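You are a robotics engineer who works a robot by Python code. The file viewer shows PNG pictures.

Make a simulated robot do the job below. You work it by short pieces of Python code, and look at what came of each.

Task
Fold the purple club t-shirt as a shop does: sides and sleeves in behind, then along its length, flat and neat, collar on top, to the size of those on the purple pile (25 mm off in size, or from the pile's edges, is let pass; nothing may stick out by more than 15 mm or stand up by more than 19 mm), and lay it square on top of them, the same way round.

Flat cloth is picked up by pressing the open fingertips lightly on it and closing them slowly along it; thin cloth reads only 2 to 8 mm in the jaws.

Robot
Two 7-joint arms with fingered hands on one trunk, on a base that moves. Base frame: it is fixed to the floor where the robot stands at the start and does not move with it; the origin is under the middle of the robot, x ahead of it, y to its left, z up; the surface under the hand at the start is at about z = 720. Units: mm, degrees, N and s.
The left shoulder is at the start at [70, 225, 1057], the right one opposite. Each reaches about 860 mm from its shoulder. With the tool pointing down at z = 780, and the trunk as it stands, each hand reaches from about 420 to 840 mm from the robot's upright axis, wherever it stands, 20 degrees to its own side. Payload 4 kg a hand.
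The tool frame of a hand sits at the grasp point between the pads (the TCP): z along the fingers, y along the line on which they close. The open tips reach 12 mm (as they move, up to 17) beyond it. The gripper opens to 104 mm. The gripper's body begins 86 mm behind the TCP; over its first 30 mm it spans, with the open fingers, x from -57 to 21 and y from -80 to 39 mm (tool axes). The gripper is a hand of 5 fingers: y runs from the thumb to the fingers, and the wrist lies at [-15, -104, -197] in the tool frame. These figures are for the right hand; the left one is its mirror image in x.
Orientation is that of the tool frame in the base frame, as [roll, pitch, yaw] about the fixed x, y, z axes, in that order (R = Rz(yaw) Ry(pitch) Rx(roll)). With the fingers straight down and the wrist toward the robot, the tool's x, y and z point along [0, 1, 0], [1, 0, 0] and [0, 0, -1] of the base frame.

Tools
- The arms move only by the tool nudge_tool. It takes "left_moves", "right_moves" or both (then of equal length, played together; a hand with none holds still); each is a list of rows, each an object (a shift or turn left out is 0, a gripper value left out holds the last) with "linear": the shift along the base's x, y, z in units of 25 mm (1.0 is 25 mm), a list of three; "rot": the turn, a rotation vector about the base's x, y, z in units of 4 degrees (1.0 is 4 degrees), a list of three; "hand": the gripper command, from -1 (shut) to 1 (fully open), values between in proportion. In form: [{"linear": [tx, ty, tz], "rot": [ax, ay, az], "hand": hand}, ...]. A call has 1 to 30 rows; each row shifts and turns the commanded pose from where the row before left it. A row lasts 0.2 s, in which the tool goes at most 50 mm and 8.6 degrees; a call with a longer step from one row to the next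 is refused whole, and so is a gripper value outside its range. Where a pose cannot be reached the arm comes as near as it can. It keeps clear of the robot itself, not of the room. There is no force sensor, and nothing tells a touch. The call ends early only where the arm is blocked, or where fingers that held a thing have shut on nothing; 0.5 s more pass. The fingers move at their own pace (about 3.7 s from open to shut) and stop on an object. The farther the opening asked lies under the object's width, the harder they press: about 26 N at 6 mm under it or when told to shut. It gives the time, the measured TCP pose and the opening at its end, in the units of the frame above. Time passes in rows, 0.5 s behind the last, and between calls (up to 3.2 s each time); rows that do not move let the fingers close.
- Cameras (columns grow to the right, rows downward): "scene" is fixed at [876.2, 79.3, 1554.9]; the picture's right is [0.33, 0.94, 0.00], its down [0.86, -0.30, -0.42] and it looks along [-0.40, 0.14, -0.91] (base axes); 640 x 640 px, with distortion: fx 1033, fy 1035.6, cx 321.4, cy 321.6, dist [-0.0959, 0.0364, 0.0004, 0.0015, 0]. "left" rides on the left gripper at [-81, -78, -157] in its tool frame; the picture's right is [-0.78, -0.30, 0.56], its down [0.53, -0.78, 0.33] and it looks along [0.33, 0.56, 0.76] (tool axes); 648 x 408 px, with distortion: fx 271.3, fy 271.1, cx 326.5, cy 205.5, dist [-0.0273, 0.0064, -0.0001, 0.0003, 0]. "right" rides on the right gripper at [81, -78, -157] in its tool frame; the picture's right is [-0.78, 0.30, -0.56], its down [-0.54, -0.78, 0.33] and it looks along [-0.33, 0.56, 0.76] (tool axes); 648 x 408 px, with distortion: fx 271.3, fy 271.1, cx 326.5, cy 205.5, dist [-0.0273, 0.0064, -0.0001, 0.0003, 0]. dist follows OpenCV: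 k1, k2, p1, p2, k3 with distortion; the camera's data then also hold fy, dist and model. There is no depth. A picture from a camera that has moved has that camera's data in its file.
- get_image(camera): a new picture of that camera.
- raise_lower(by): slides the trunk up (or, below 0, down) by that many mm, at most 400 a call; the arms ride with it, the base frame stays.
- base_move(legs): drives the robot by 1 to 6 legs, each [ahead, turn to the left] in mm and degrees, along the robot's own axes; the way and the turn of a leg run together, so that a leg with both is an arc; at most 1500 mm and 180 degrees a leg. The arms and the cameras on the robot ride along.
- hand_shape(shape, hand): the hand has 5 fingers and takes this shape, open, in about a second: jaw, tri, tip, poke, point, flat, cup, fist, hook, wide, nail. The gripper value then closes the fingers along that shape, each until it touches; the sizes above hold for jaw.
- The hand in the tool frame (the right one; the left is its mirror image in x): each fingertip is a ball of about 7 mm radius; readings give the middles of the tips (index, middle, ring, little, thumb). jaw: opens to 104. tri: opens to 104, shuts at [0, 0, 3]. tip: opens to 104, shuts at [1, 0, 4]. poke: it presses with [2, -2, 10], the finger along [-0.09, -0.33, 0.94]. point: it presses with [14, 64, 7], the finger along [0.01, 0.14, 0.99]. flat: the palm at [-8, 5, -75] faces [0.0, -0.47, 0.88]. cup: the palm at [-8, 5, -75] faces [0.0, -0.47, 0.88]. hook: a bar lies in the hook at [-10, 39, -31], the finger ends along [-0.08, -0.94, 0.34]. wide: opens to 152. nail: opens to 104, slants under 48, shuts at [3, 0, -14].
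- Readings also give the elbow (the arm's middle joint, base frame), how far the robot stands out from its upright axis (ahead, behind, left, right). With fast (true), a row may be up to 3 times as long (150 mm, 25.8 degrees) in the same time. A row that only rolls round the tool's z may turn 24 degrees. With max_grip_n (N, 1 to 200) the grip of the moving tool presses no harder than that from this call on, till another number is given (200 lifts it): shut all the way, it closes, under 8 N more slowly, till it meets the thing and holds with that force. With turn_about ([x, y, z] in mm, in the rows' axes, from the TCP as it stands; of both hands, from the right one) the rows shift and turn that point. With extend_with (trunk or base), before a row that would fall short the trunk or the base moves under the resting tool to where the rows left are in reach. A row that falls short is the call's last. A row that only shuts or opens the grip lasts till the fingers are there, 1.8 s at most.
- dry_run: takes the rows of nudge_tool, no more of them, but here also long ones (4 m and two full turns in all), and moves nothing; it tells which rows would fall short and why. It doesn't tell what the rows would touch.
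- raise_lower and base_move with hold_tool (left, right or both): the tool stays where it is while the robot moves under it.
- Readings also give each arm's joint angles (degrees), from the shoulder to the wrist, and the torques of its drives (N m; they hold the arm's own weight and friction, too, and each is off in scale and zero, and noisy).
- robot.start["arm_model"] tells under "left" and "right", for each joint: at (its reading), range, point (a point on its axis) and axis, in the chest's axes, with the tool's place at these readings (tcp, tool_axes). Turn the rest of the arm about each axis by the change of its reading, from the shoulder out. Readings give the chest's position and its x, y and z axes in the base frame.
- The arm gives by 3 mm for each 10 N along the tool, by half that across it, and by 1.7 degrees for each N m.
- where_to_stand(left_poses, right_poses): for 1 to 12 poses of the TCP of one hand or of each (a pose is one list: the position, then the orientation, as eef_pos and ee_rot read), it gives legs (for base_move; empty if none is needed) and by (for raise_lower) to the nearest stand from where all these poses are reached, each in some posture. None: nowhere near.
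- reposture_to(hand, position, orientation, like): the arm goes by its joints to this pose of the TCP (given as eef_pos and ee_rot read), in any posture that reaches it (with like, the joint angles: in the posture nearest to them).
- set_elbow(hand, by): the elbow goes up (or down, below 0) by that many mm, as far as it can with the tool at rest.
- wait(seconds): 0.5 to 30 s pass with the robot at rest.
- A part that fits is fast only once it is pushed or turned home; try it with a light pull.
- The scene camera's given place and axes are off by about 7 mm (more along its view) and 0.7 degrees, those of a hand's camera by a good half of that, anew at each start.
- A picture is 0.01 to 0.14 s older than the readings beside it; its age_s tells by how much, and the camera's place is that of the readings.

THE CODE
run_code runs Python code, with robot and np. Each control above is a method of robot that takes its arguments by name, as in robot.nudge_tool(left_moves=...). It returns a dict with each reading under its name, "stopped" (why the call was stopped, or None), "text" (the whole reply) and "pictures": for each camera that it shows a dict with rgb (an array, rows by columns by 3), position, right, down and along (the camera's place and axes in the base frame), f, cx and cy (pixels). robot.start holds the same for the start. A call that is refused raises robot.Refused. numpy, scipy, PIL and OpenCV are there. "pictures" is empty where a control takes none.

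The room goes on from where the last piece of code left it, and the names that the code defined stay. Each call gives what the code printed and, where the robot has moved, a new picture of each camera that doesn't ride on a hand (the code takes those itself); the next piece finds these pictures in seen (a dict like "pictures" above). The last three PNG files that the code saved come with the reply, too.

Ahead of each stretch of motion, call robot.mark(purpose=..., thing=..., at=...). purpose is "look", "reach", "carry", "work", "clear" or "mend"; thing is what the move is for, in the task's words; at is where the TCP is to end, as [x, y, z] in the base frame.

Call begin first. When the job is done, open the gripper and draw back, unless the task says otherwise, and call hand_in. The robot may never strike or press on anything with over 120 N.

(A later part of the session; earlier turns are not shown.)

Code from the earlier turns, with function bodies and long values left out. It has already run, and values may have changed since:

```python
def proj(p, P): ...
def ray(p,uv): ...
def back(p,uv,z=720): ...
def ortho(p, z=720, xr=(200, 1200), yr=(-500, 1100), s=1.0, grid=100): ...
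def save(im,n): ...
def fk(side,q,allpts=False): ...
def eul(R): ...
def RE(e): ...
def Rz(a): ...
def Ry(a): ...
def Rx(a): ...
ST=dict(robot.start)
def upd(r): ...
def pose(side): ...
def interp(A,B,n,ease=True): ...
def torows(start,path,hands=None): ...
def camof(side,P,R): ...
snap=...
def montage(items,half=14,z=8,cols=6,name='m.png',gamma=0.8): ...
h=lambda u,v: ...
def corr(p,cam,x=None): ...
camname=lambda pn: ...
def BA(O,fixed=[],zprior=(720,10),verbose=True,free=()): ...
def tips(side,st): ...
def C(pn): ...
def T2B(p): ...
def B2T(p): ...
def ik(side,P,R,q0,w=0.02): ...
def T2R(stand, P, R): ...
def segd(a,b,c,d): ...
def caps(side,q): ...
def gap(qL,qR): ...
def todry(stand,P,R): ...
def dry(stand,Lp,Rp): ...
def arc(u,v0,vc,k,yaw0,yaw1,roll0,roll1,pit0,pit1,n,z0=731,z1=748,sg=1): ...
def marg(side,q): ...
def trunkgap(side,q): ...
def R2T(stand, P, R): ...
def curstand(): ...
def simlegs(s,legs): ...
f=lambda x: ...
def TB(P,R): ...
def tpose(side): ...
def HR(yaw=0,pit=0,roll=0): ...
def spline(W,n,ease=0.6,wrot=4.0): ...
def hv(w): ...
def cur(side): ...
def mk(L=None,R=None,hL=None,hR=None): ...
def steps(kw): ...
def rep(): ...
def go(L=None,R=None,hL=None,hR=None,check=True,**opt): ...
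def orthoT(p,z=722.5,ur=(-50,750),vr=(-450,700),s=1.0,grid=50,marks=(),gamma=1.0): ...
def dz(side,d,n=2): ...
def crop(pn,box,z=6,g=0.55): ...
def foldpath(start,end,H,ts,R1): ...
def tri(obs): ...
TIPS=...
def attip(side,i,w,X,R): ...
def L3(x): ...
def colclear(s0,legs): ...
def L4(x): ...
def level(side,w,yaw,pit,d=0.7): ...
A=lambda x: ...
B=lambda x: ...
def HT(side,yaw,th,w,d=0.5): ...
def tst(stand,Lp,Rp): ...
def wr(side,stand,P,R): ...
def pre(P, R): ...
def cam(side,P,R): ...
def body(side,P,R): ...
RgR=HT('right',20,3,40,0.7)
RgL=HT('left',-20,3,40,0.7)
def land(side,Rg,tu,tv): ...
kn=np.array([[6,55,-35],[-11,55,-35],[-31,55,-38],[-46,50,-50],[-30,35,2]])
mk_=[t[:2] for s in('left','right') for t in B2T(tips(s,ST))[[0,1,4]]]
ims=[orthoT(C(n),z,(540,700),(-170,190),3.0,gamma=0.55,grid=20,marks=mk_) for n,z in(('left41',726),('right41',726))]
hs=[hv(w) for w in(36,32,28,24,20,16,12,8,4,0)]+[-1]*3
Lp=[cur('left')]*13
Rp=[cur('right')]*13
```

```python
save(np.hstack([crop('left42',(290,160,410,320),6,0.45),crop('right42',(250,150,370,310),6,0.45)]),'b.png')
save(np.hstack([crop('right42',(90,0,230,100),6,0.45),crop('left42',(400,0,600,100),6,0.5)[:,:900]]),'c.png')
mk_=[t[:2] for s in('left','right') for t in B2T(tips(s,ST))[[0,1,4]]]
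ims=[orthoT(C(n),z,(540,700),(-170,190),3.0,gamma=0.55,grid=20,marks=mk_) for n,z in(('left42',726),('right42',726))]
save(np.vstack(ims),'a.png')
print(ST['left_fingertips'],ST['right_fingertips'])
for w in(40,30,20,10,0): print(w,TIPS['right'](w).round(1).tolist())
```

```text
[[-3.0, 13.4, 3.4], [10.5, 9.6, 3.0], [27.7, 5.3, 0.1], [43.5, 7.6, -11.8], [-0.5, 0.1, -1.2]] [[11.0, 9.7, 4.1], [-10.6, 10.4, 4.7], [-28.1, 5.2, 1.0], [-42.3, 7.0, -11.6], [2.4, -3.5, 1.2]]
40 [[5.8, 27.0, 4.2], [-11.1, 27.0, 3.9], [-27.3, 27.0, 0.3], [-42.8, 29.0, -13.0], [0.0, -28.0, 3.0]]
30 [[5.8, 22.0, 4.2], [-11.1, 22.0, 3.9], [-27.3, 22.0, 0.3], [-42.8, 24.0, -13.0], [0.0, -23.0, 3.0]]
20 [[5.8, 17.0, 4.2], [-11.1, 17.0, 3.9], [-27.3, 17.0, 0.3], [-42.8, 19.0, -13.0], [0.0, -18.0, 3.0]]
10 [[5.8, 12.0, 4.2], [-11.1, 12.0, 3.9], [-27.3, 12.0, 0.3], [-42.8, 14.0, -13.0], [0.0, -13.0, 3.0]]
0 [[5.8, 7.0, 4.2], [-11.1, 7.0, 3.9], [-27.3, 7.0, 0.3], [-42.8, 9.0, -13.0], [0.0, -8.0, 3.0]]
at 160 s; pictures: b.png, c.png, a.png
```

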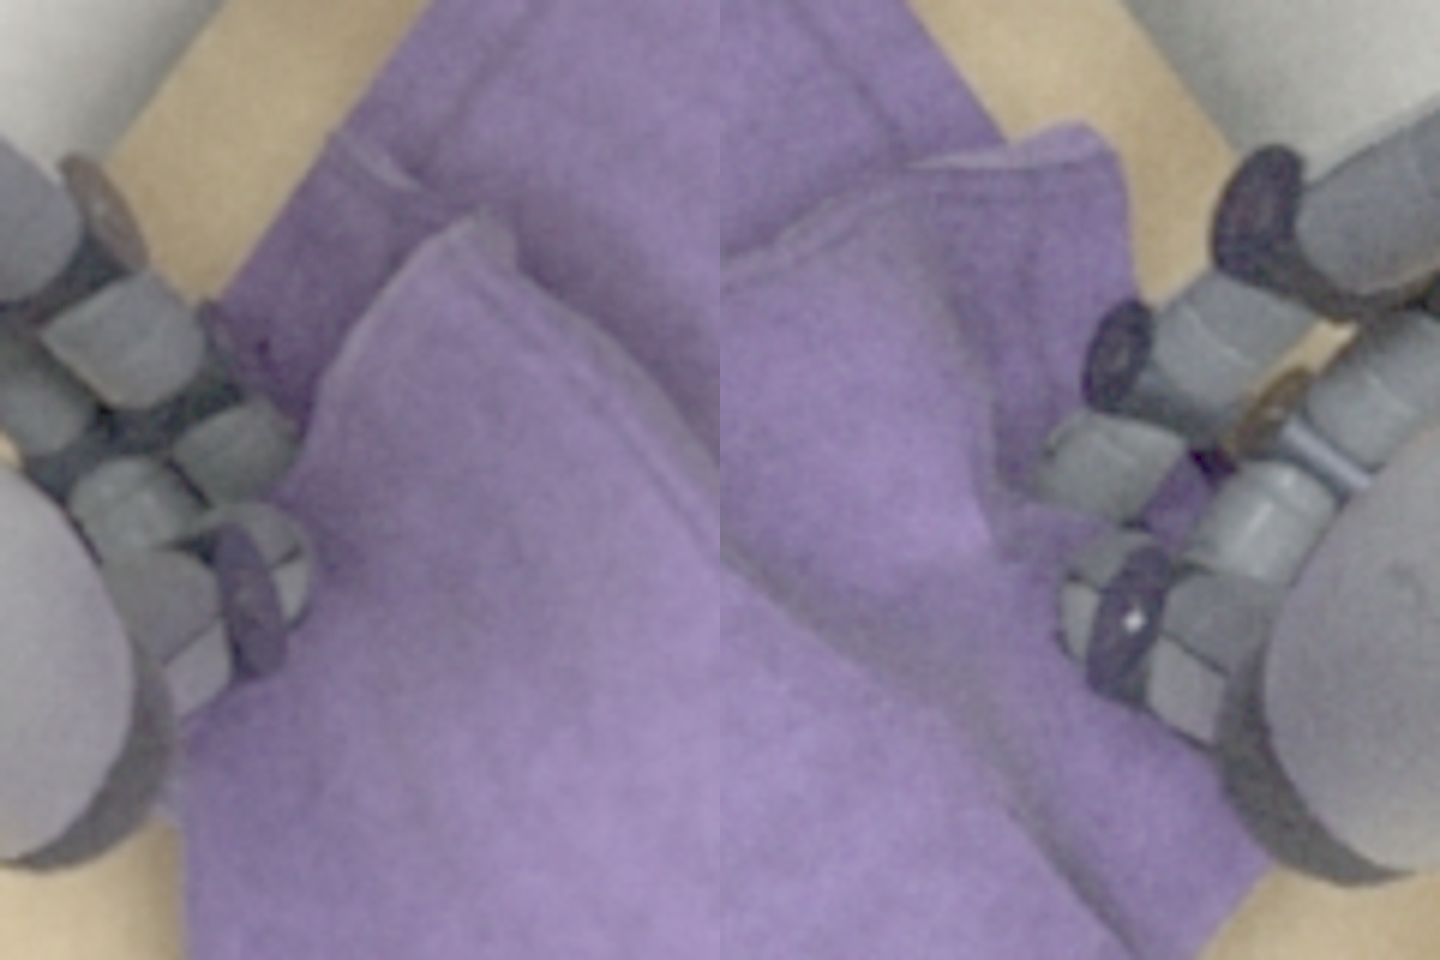

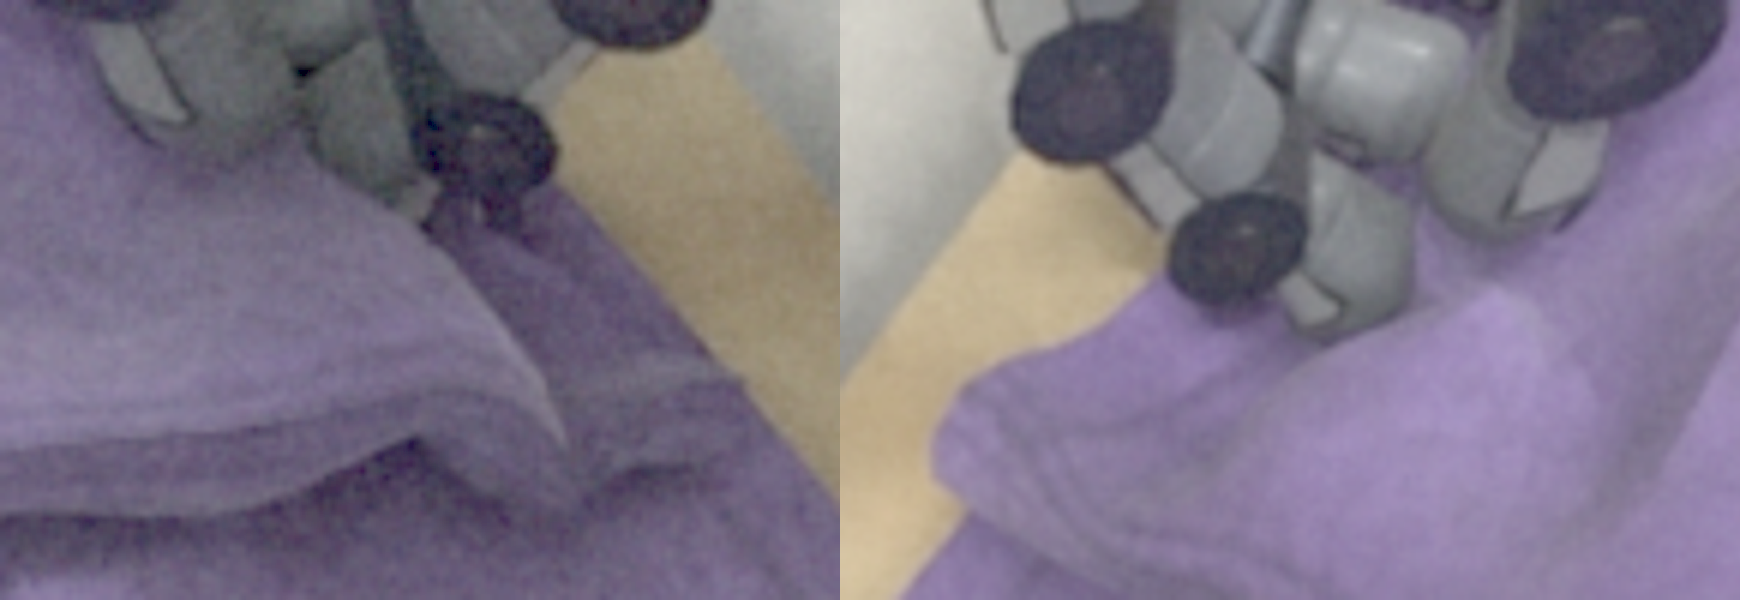

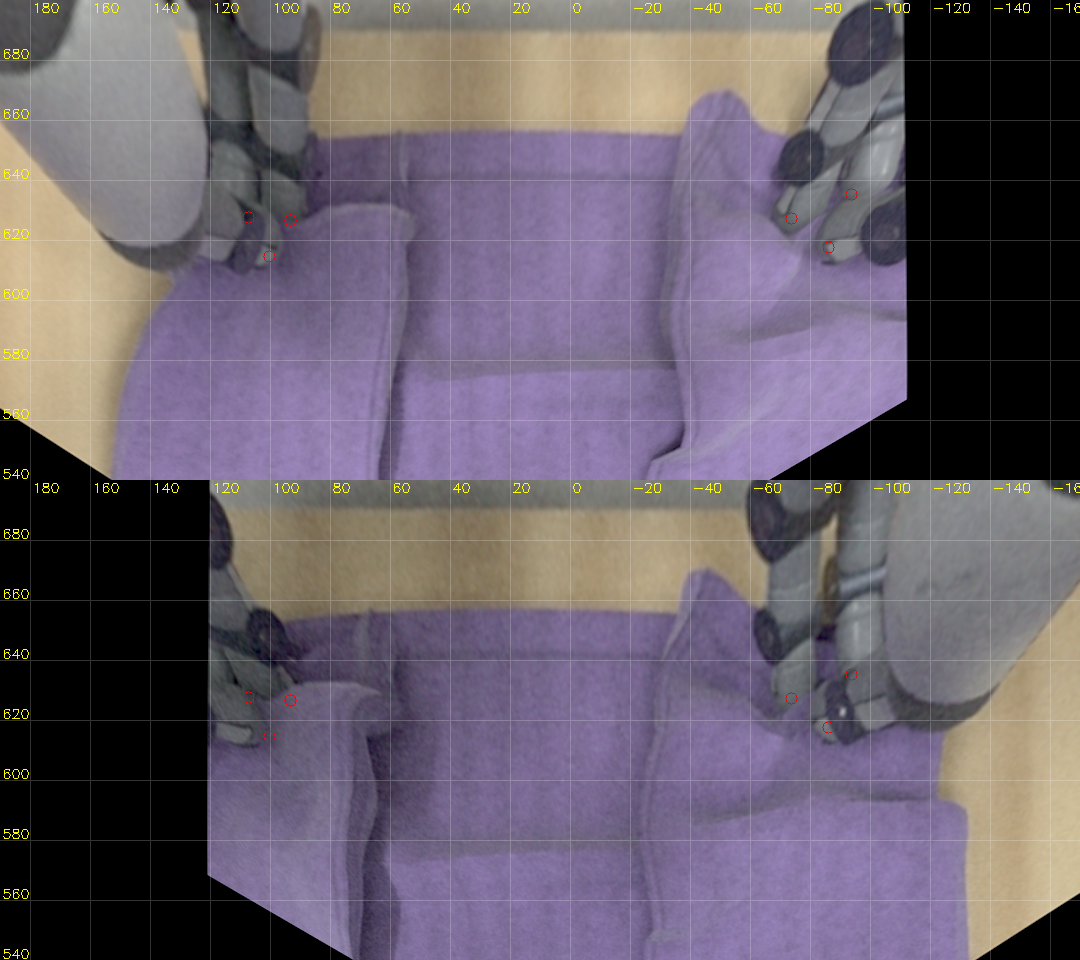

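```python
robot.mark(purpose='work',thing='purple club t-shirt (lift the hem)',at=T2B(cur('right')[0]+[-6,0,28]).tolist())
r=go(dz('left',[-6,0,28],4),dz('right',[-6,0,28],4))
snap('left','left43'); snap('right','right43')
```

```text
{'left_moves': (np.float64(7.2), np.float64(0.0), 4), 'right_moves': (np.float64(7.2), np.float64(0.0), 4)}
left [608.7 100.5 761.7] err [-0.5 -0.8  0.7] [ 0.1 -0.3 -0.2] w 3.9 q [69.6, 13.2, -73.7, 67.6, 39.6, -63.6, 42.1] tq [16.12, -0.66, 5.28, 2.46, -0.68, 0.64, 0.06] elb [321. 394. 949.]
   tips [[620.4, 93.2, 758.7], [619.7, 107.6, 759.0], [621.1, 123.9, 763.4], [628.4, 138.1, 776.5], [608.5, 99.9, 762.9]]
right [616.2 -87.3 760.7] err [ 0.1 -1.  -0.4] [-0.1 -0.3  0.2] w 3.6 q [73.6, 30.2, -78.8, 64.7, 66.5, -47.7, 10.1] tq [20.96, 0.53, 6.75, 1.66, -0.05, 0.72, 0.0] elb [ 227. -255.  978.]
   tips [[620.6, -74.8, 758.6], [629.6, -94.4, 757.5], [629.7, -111.0, 761.6], [635.9, -124.8, 774.8], [615.8, -87.0, 763.1]]
t 161.0 stand [ -83.   153.    -6.1 1057.6] stopped None
at 161 s; pictures: scene, left.png, right.png
```

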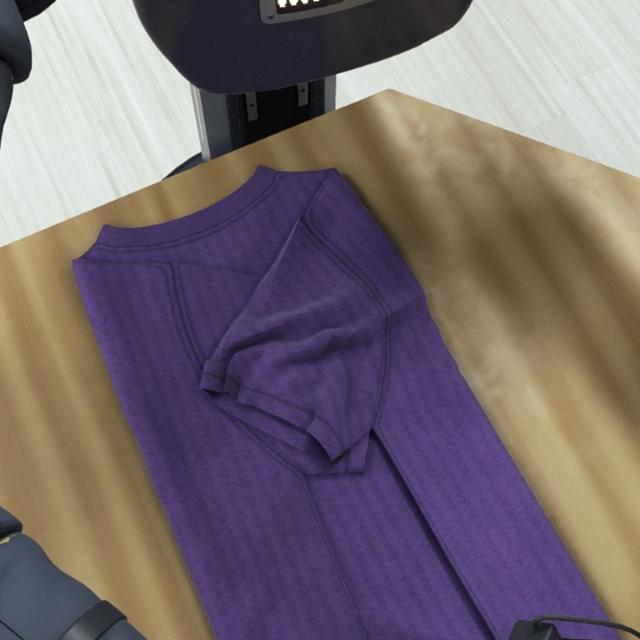

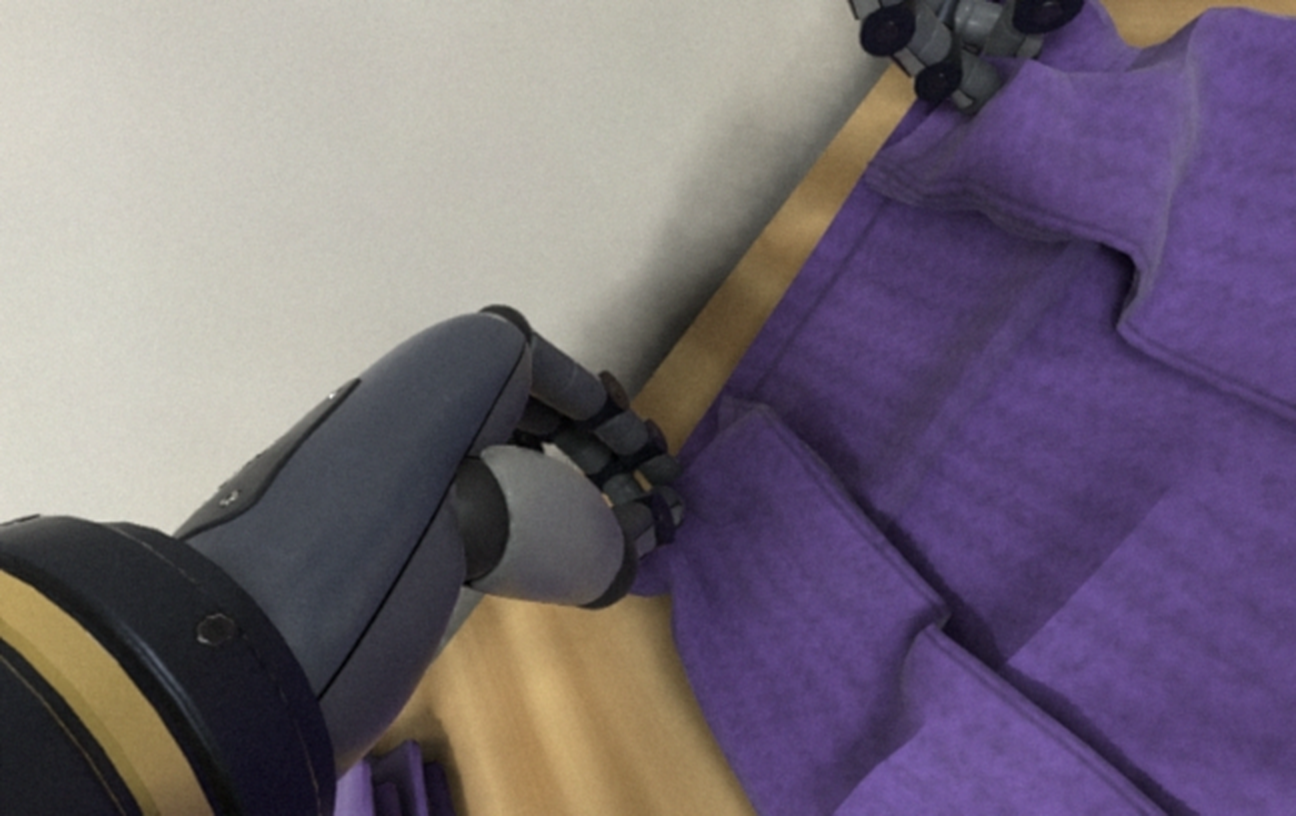

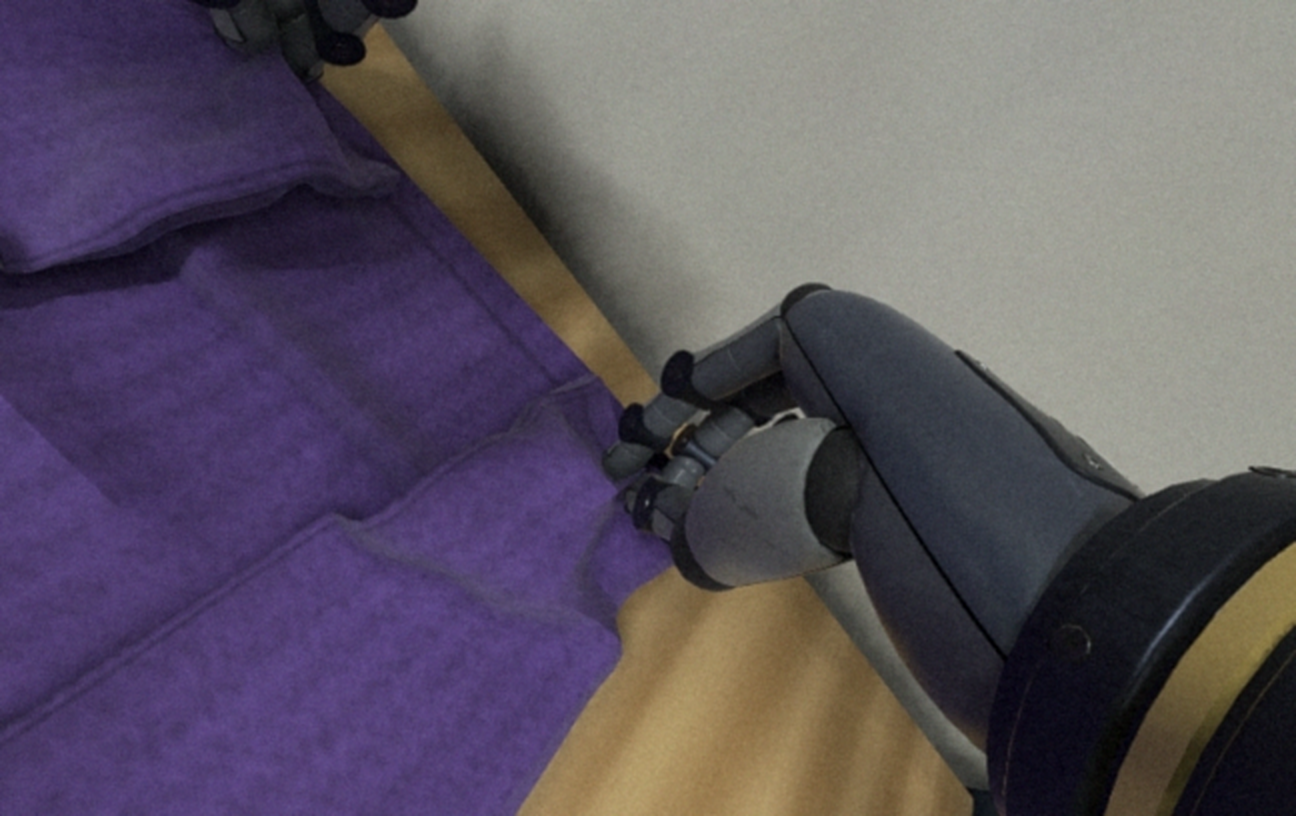

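```python
save(np.hstack([crop('left43',(290,160,410,330),5,0.45),crop('right43',(250,160,370,330),5,0.45)]),'b.png')
save(np.hstack([crop('right43',(60,0,230,120),5,0.45),crop('left43',(420,0,620,120),5,0.5)]),'c.png')
ims=[orthoT(C(n),z,(460,700),(-170,190),2.6,gamma=0.55,grid=20) for n,z in(('left43',726),('right43',726))]
save(np.vstack(ims),'a.png')
```

```text
at 161 s; pictures: b.png, c.png, a.png
```

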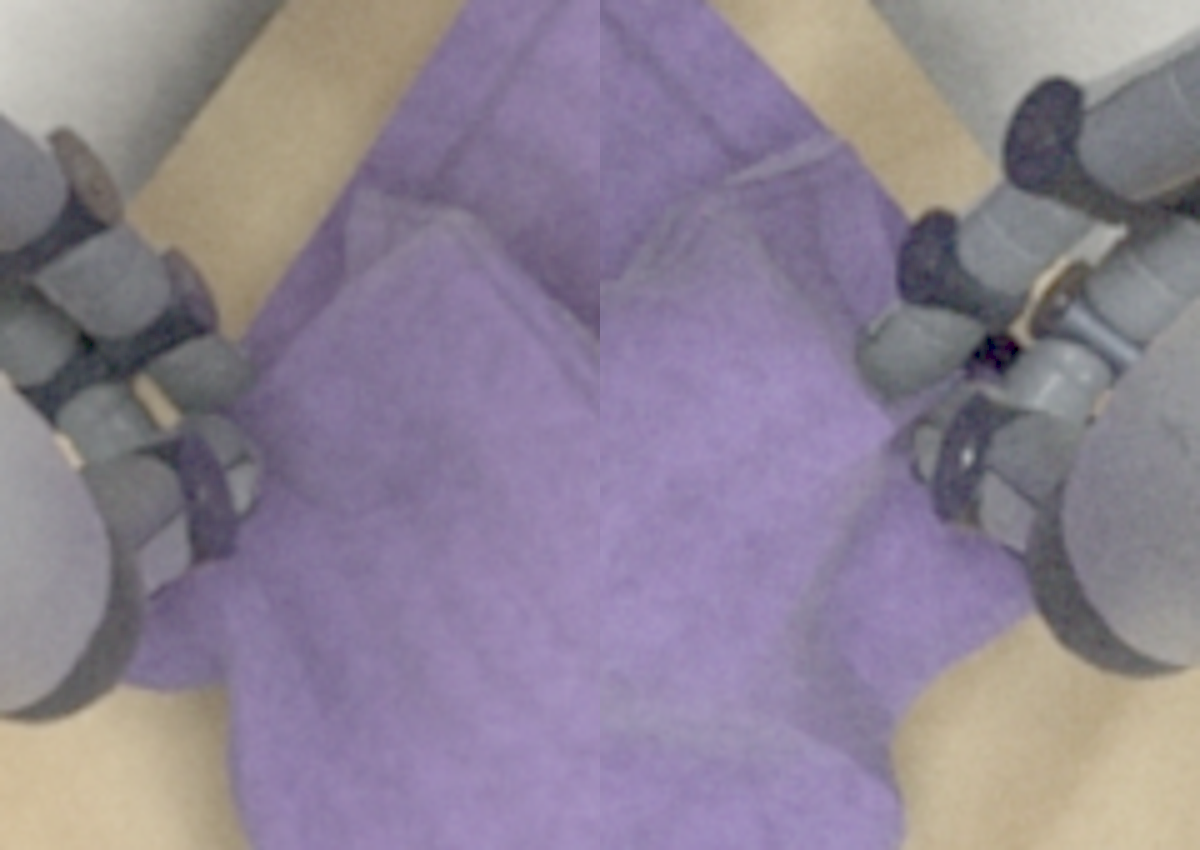

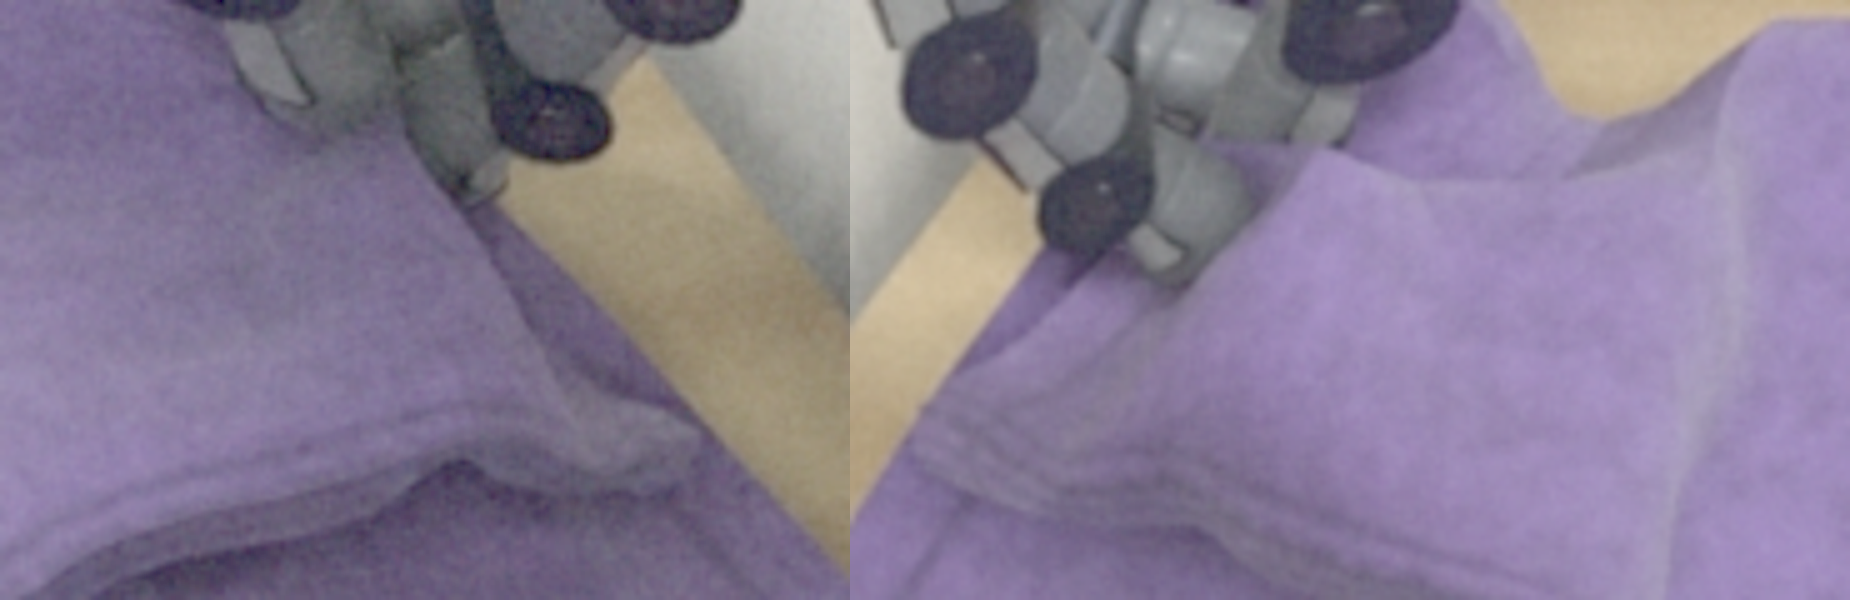

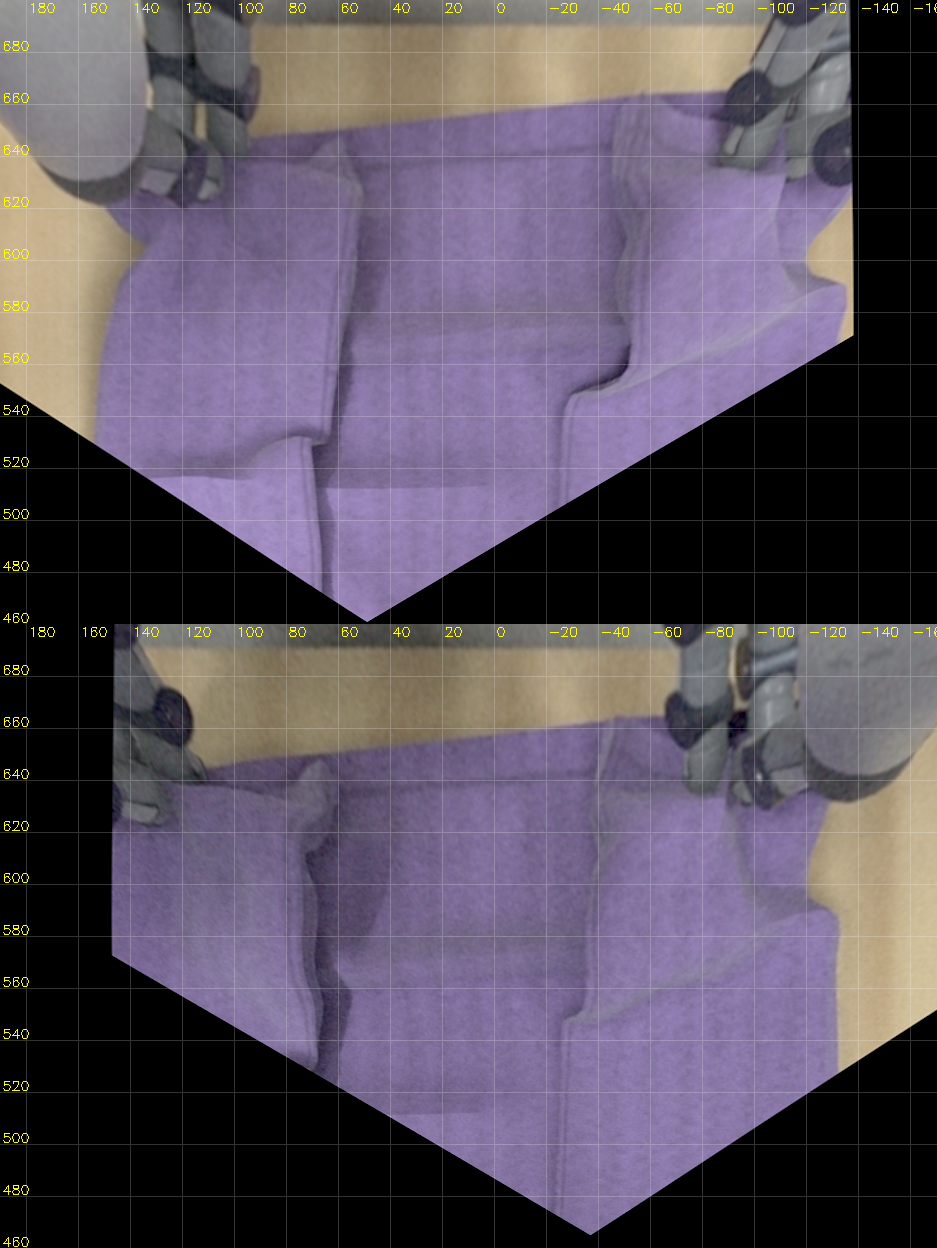

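```python
robot.mark(purpose='work',thing='purple club t-shirt (fold along its length)',at=T2B(cur('right')[0]+[-42,0,62]).tolist())
r=go(dz('left',[-36,0,62],5),dz('right',[-42,0,62],5))
snap('left','left44'); snap('right','right44')
save(np.hstack([crop('left44',(290,160,410,330),5,0.45),crop('right44',(250,160,370,330),5,0.45)]),'b.png')
```

```text
{'left_moves': (np.float64(14.3), np.float64(0.0), 5), 'right_moves': (np.float64(15.0), np.float64(0.0), 5)}
left [573.3 100.4 823.4] err [ 0.2 -0.9  0.4] [ 0.1 -0.3 -0.2] w 3.9 q [73.4, 16.9, -72.3, 80.5, 41.8, -73.8, 46.4] tq [16.46, -0.17, 5.09, 2.25, -0.62, 0.6, 0.12] elb [326. 415. 972.]
   tips [[585.0, 93.1, 820.4], [584.4, 107.5, 820.7], [585.7, 123.8, 825.1], [593.1, 138.0, 838.2], [573.2, 99.8, 824.6]]
right [573.6 -87.5 823.4] err [-0.5 -1.2  0.3] [ 0.1 -0.1  0.1] w 3.6 q [77.2, 38.2, -76.8, 80.9, 65.2, -56.2, 17.8] tq [18.37, 0.42, 7.15, 0.68, -0.18, 0.82, -0.02] elb [ 205. -293. 1002.]
   tips [[578.1, -75.0, 821.3], [587.1, -94.7, 820.1], [587.1, -111.3, 824.2], [593.4, -125.2, 837.3], [573.2, -87.3, 825.8]]
t 162.7 stand [ -83.   153.    -6.1 1058. ] stopped None
at 163 s; pictures: scene, left.png, right.png, b.png
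```

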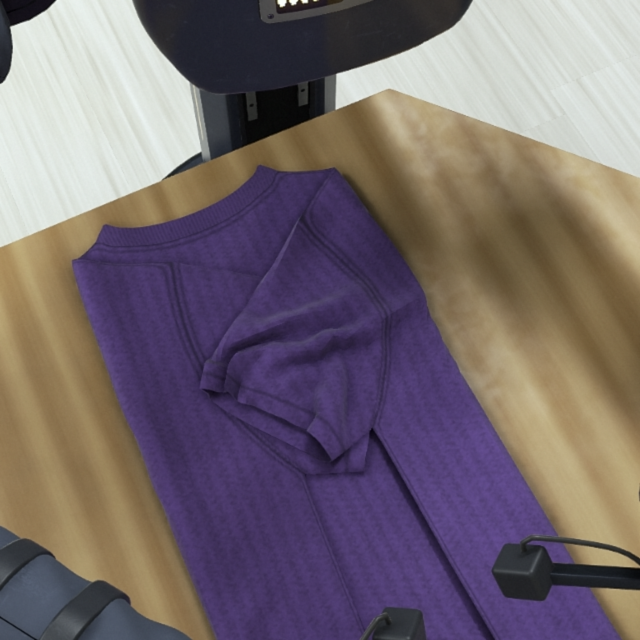

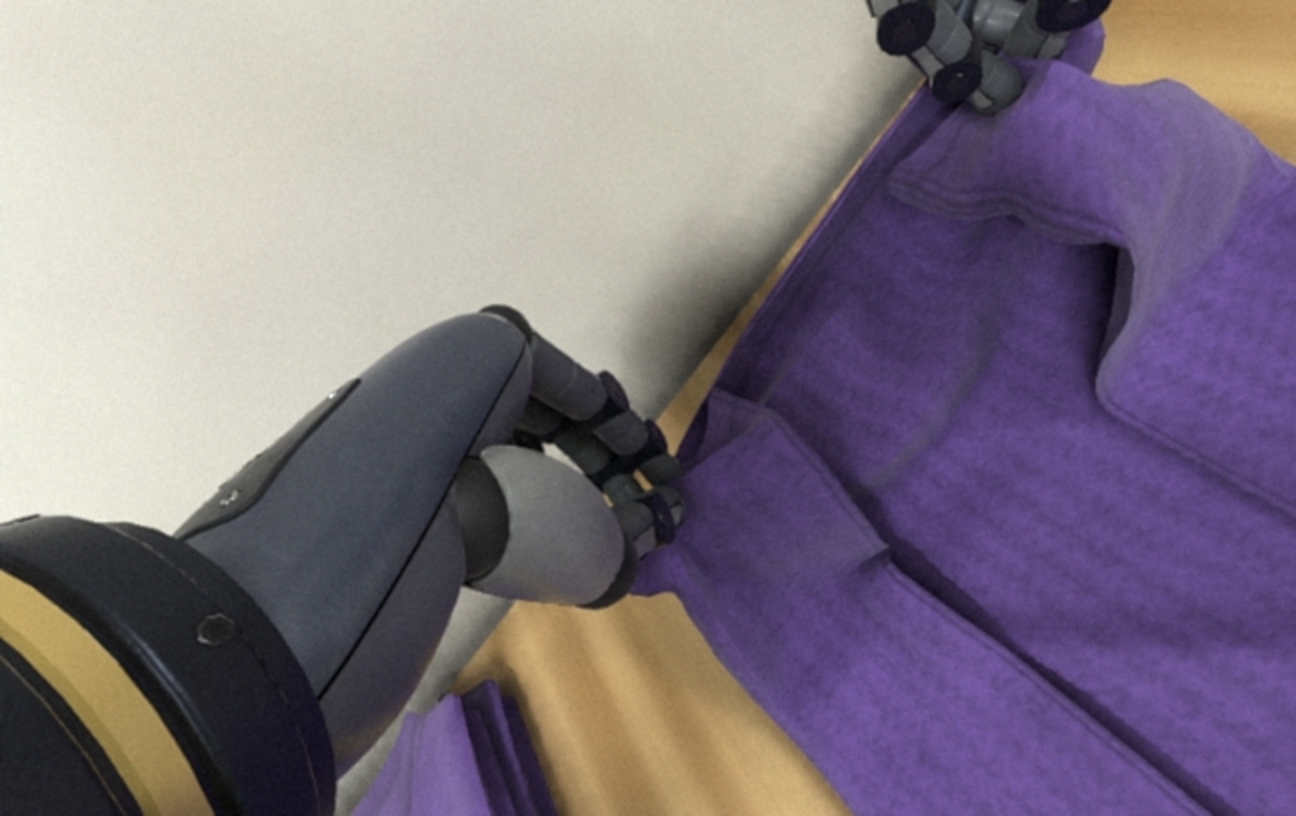

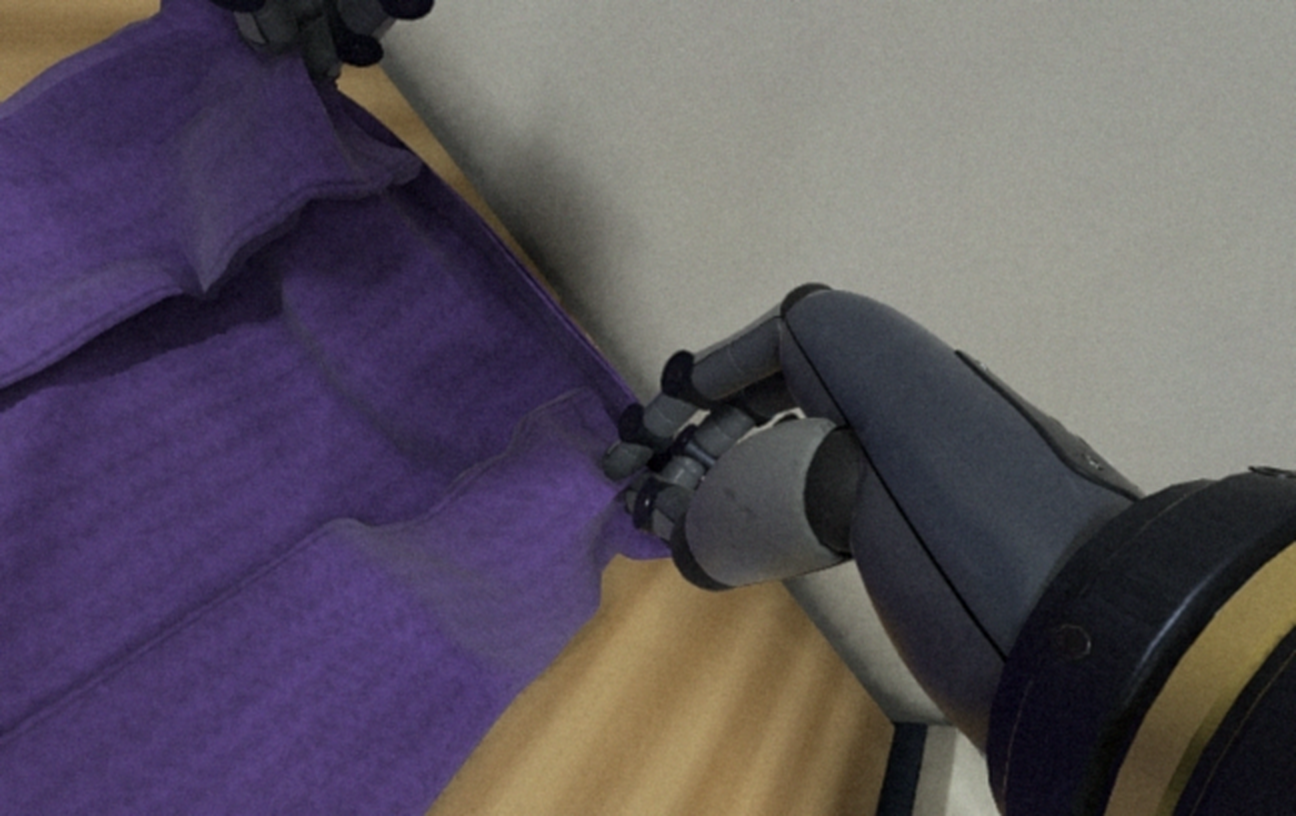

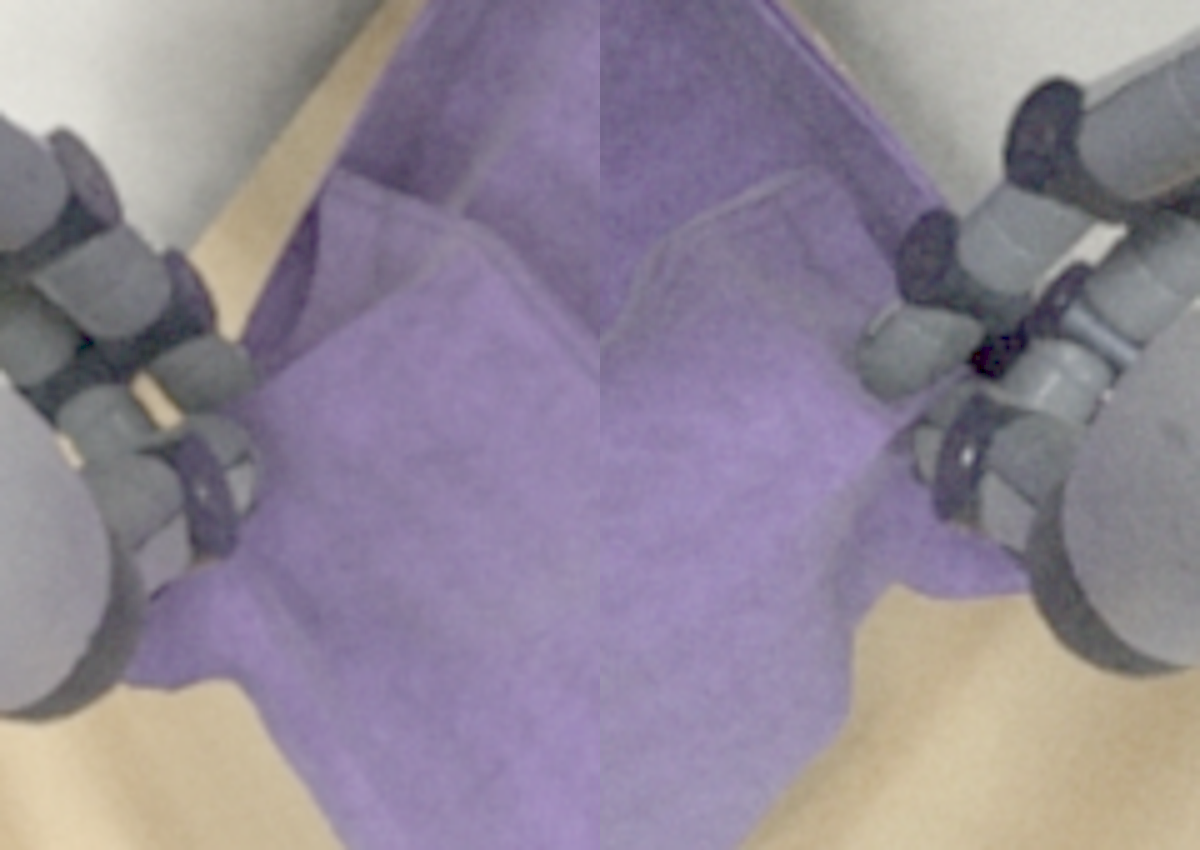

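```python
def pp(u,z,pit,dv): return (np.array([u,101.3+dv,z]),Ry(-pit)@RgL),(np.array([u,-86.3+dv,z]),Ry(-pit)@RgR)
S=curstand()
mid=pp(405,978,15,3)
Lp=spline([cur('left'),mid[0]],12,0.6); Rp=spline([cur('right'),mid[1]],12,0.6)
print(robot.dry_run(**mk(Lp,Rp))['text'][:300])
def chain(side,stand,path,q0):
    out=[]
    for P,R in path:
        q0,e=ik(side,*T2R(stand,P,R),np.array(q0)); out.append((q0.round().astype(int).tolist(),round(e,1)))
    return out
for leg in([-300,0],[-310,-8],[-320,-14]):
    S2=(*simlegs(S,[leg]),1057); print(leg,np.round(S2))
    way=[mid,pp(340,1000,20,4),pp(200,880,28,6),pp(60,748,35,8)]
    for i,s in enumerate(('left','right')):
        print(s,[wr(s,S2,*w[i])[0] for w in way],[wr(s,S2,*way[-1][i])[1]], 'fold',wr(s,S2,np.array([350,(125,-100)[i],735.]),HR((-10,10)[i],-8,0))[0])
    tst(S2,[w[0] for w in way],[w[1] for w in way])
```

```text
every row is in reach
left fingertips at the last pose, as now bent (base frame): [[772.0, 267.0, 978.0], [770.0, 283.0, 980.0], [768.0, 299.0, 984.0], [770.0, 313.0, 998.0], [759.0, 274.0, 980.0]]
right fingertips at the last pose, as now bent (base frame): [[785.0, 102.0, 976.0], [796.0, 83.0, 979
[-300, 0] [-381.  185.   -6. 1057.]
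left [np.float64(606.0), np.float64(537.0), np.float64(400.0), np.float64(360.0)] [array([ 248.,   -7., -209.])] fold 627.0
right [np.float64(602.0), np.float64(526.0), np.float64(366.0), np.float64(300.0)] [array([ 277., -278., -210.])] fold 631.0
[-381.  185.   -6. 1057.] OK
[-310, -8] [-388.  208.  -14. 1057.]
left [np.float64(589.0), np.float64(521.0), np.float64(388.0), np.float64(356.0)] [array([ 259.,    8., -209.])] fold 609.0
right [np.float64(643.0), np.float64(568.0), np.float64(408.0), np.float64(332.0)] [array([ 325., -257., -210.])] fold 672.0
[-388.  208.  -14. 1057.] right hand would fall short: row 1 (row 1: the arm is stretched; short by 4.0 mm and 0.0 degrees; another posture of the arm reaches the last pose; with extend_with the robot looks for a place from which the rows are in reach)
left fingertips at the last pose, as now bent (base frame): [[740.0, 280.0, 753.0], [735.0, 295.0, 754.0], [730.0, 311.0, 758.0], [725.0, 324.0, 772.0], [726.0, 285.0, 750.0]]
right fingertips at the last pose, as now bent (base frame): [[777.0, 118.0, 749.0], [790.0, 101.0, 754.0], [792.0, 84.0, 757.0], [793.0, 70.0, 772.0], [775.0, 104.0, 750.0]]
[-320, -14] [-394.  226.  -20. 1057.]
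left [np.float64(578.0), np.float64(511.0), np.float64(380.0), np.float64(354.0)] [array([ 268.,   20., -209.])] fold 598.0
right [np.float64(676.0), np.float64(601.0), np.float64(442.0), np.float64(360.0)] [array([ 362., -237., -210.])] fold 705.0
[-394.  226.  -20. 1057.] right hand would fall short: row 1 (row 1: the arm is stretched; short by 54.0 mm and 3.0 degrees; another posture of the arm reaches the last pose; with extend_with the robot looks for a place from which the rows are in reach)
left fingertips at the last pose, as now bent (base frame): [[748.0, 314.0, 753.0], [741.0, 329.0, 754.0], [735.0, 344.0, 758.0], [728.0, 356.0, 772.0], [734.0, 318.0, 750.0]]
right fingertips at the last pose, as now bent (base frame): [[802.0, 157.0, 749.0], [816.0, 141.0, 754.0], [820.0, 124.0, 757.0], [822.0, 111.0, 772.0], [801.0, 143.0, 750.0]]
at 163 s; pictures: scene
```

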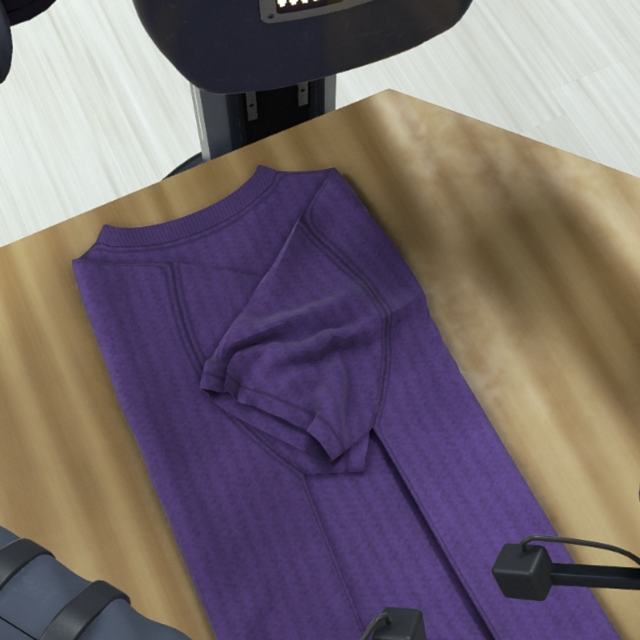

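```python
robot.mark(purpose='work',thing='purple club t-shirt (fold along its length)',at=T2B(mid[1][0]).tolist())
r=go(Lp,Rp)
snap('scene','scene26',False);snap('left','left45'); snap('right','right45')
save(np.hstack([crop('left45',(290,160,410,330),5,0.45),crop('right45',(250,160,370,330),5,0.45)]),'b.png')
```

```text
{'left_moves': (np.float64(25.4), np.float64(1.7), 12), 'right_moves': (np.float64(25.5), np.float64(1.7), 12)}
left [404.5 103.4 977.8] err [-0.5 -0.9 -0.2] [ 0.1 -0.  -0. ] w 3.7 q [85.8, 19.6, -69.8, 122.7, 40.6, -106.1, 69.2] tq [12.72, -0.93, 5.12, -1.01, -0.95, 0.1, 0.03] elb [ 335.  429. 1041.]
   tips [[416.6, 95.4, 976.5], [415.8, 110.5, 978.0], [416.0, 126.8, 982.6], [419.7, 141.1, 997.1], [404.0, 102.9, 978.9]]
right [404.5 -83.5 977.9] err [-0.5 -0.2 -0.1] [-0.1  0.2 -0.2] w 3.3 q [87.0, 63.3, -69.1, 129.7, 60.3, -68.8, 41.4] tq [12.67, 1.14, 6.73, -1.68, -0.75, 0.6, 0.0] elb [  95. -379. 1056.]
   tips [[408.9, -70.9, 975.7], [417.6, -89.8, 978.0], [415.8, -108.2, 981.2], [419.9, -121.2, 996.5], [403.5, -83.3, 980.1]]
t 166.0 stand [ -83.   153.    -6.1 1057.1] stopped None
at 167 s; pictures: scene, left.png, right.png, b.png
```

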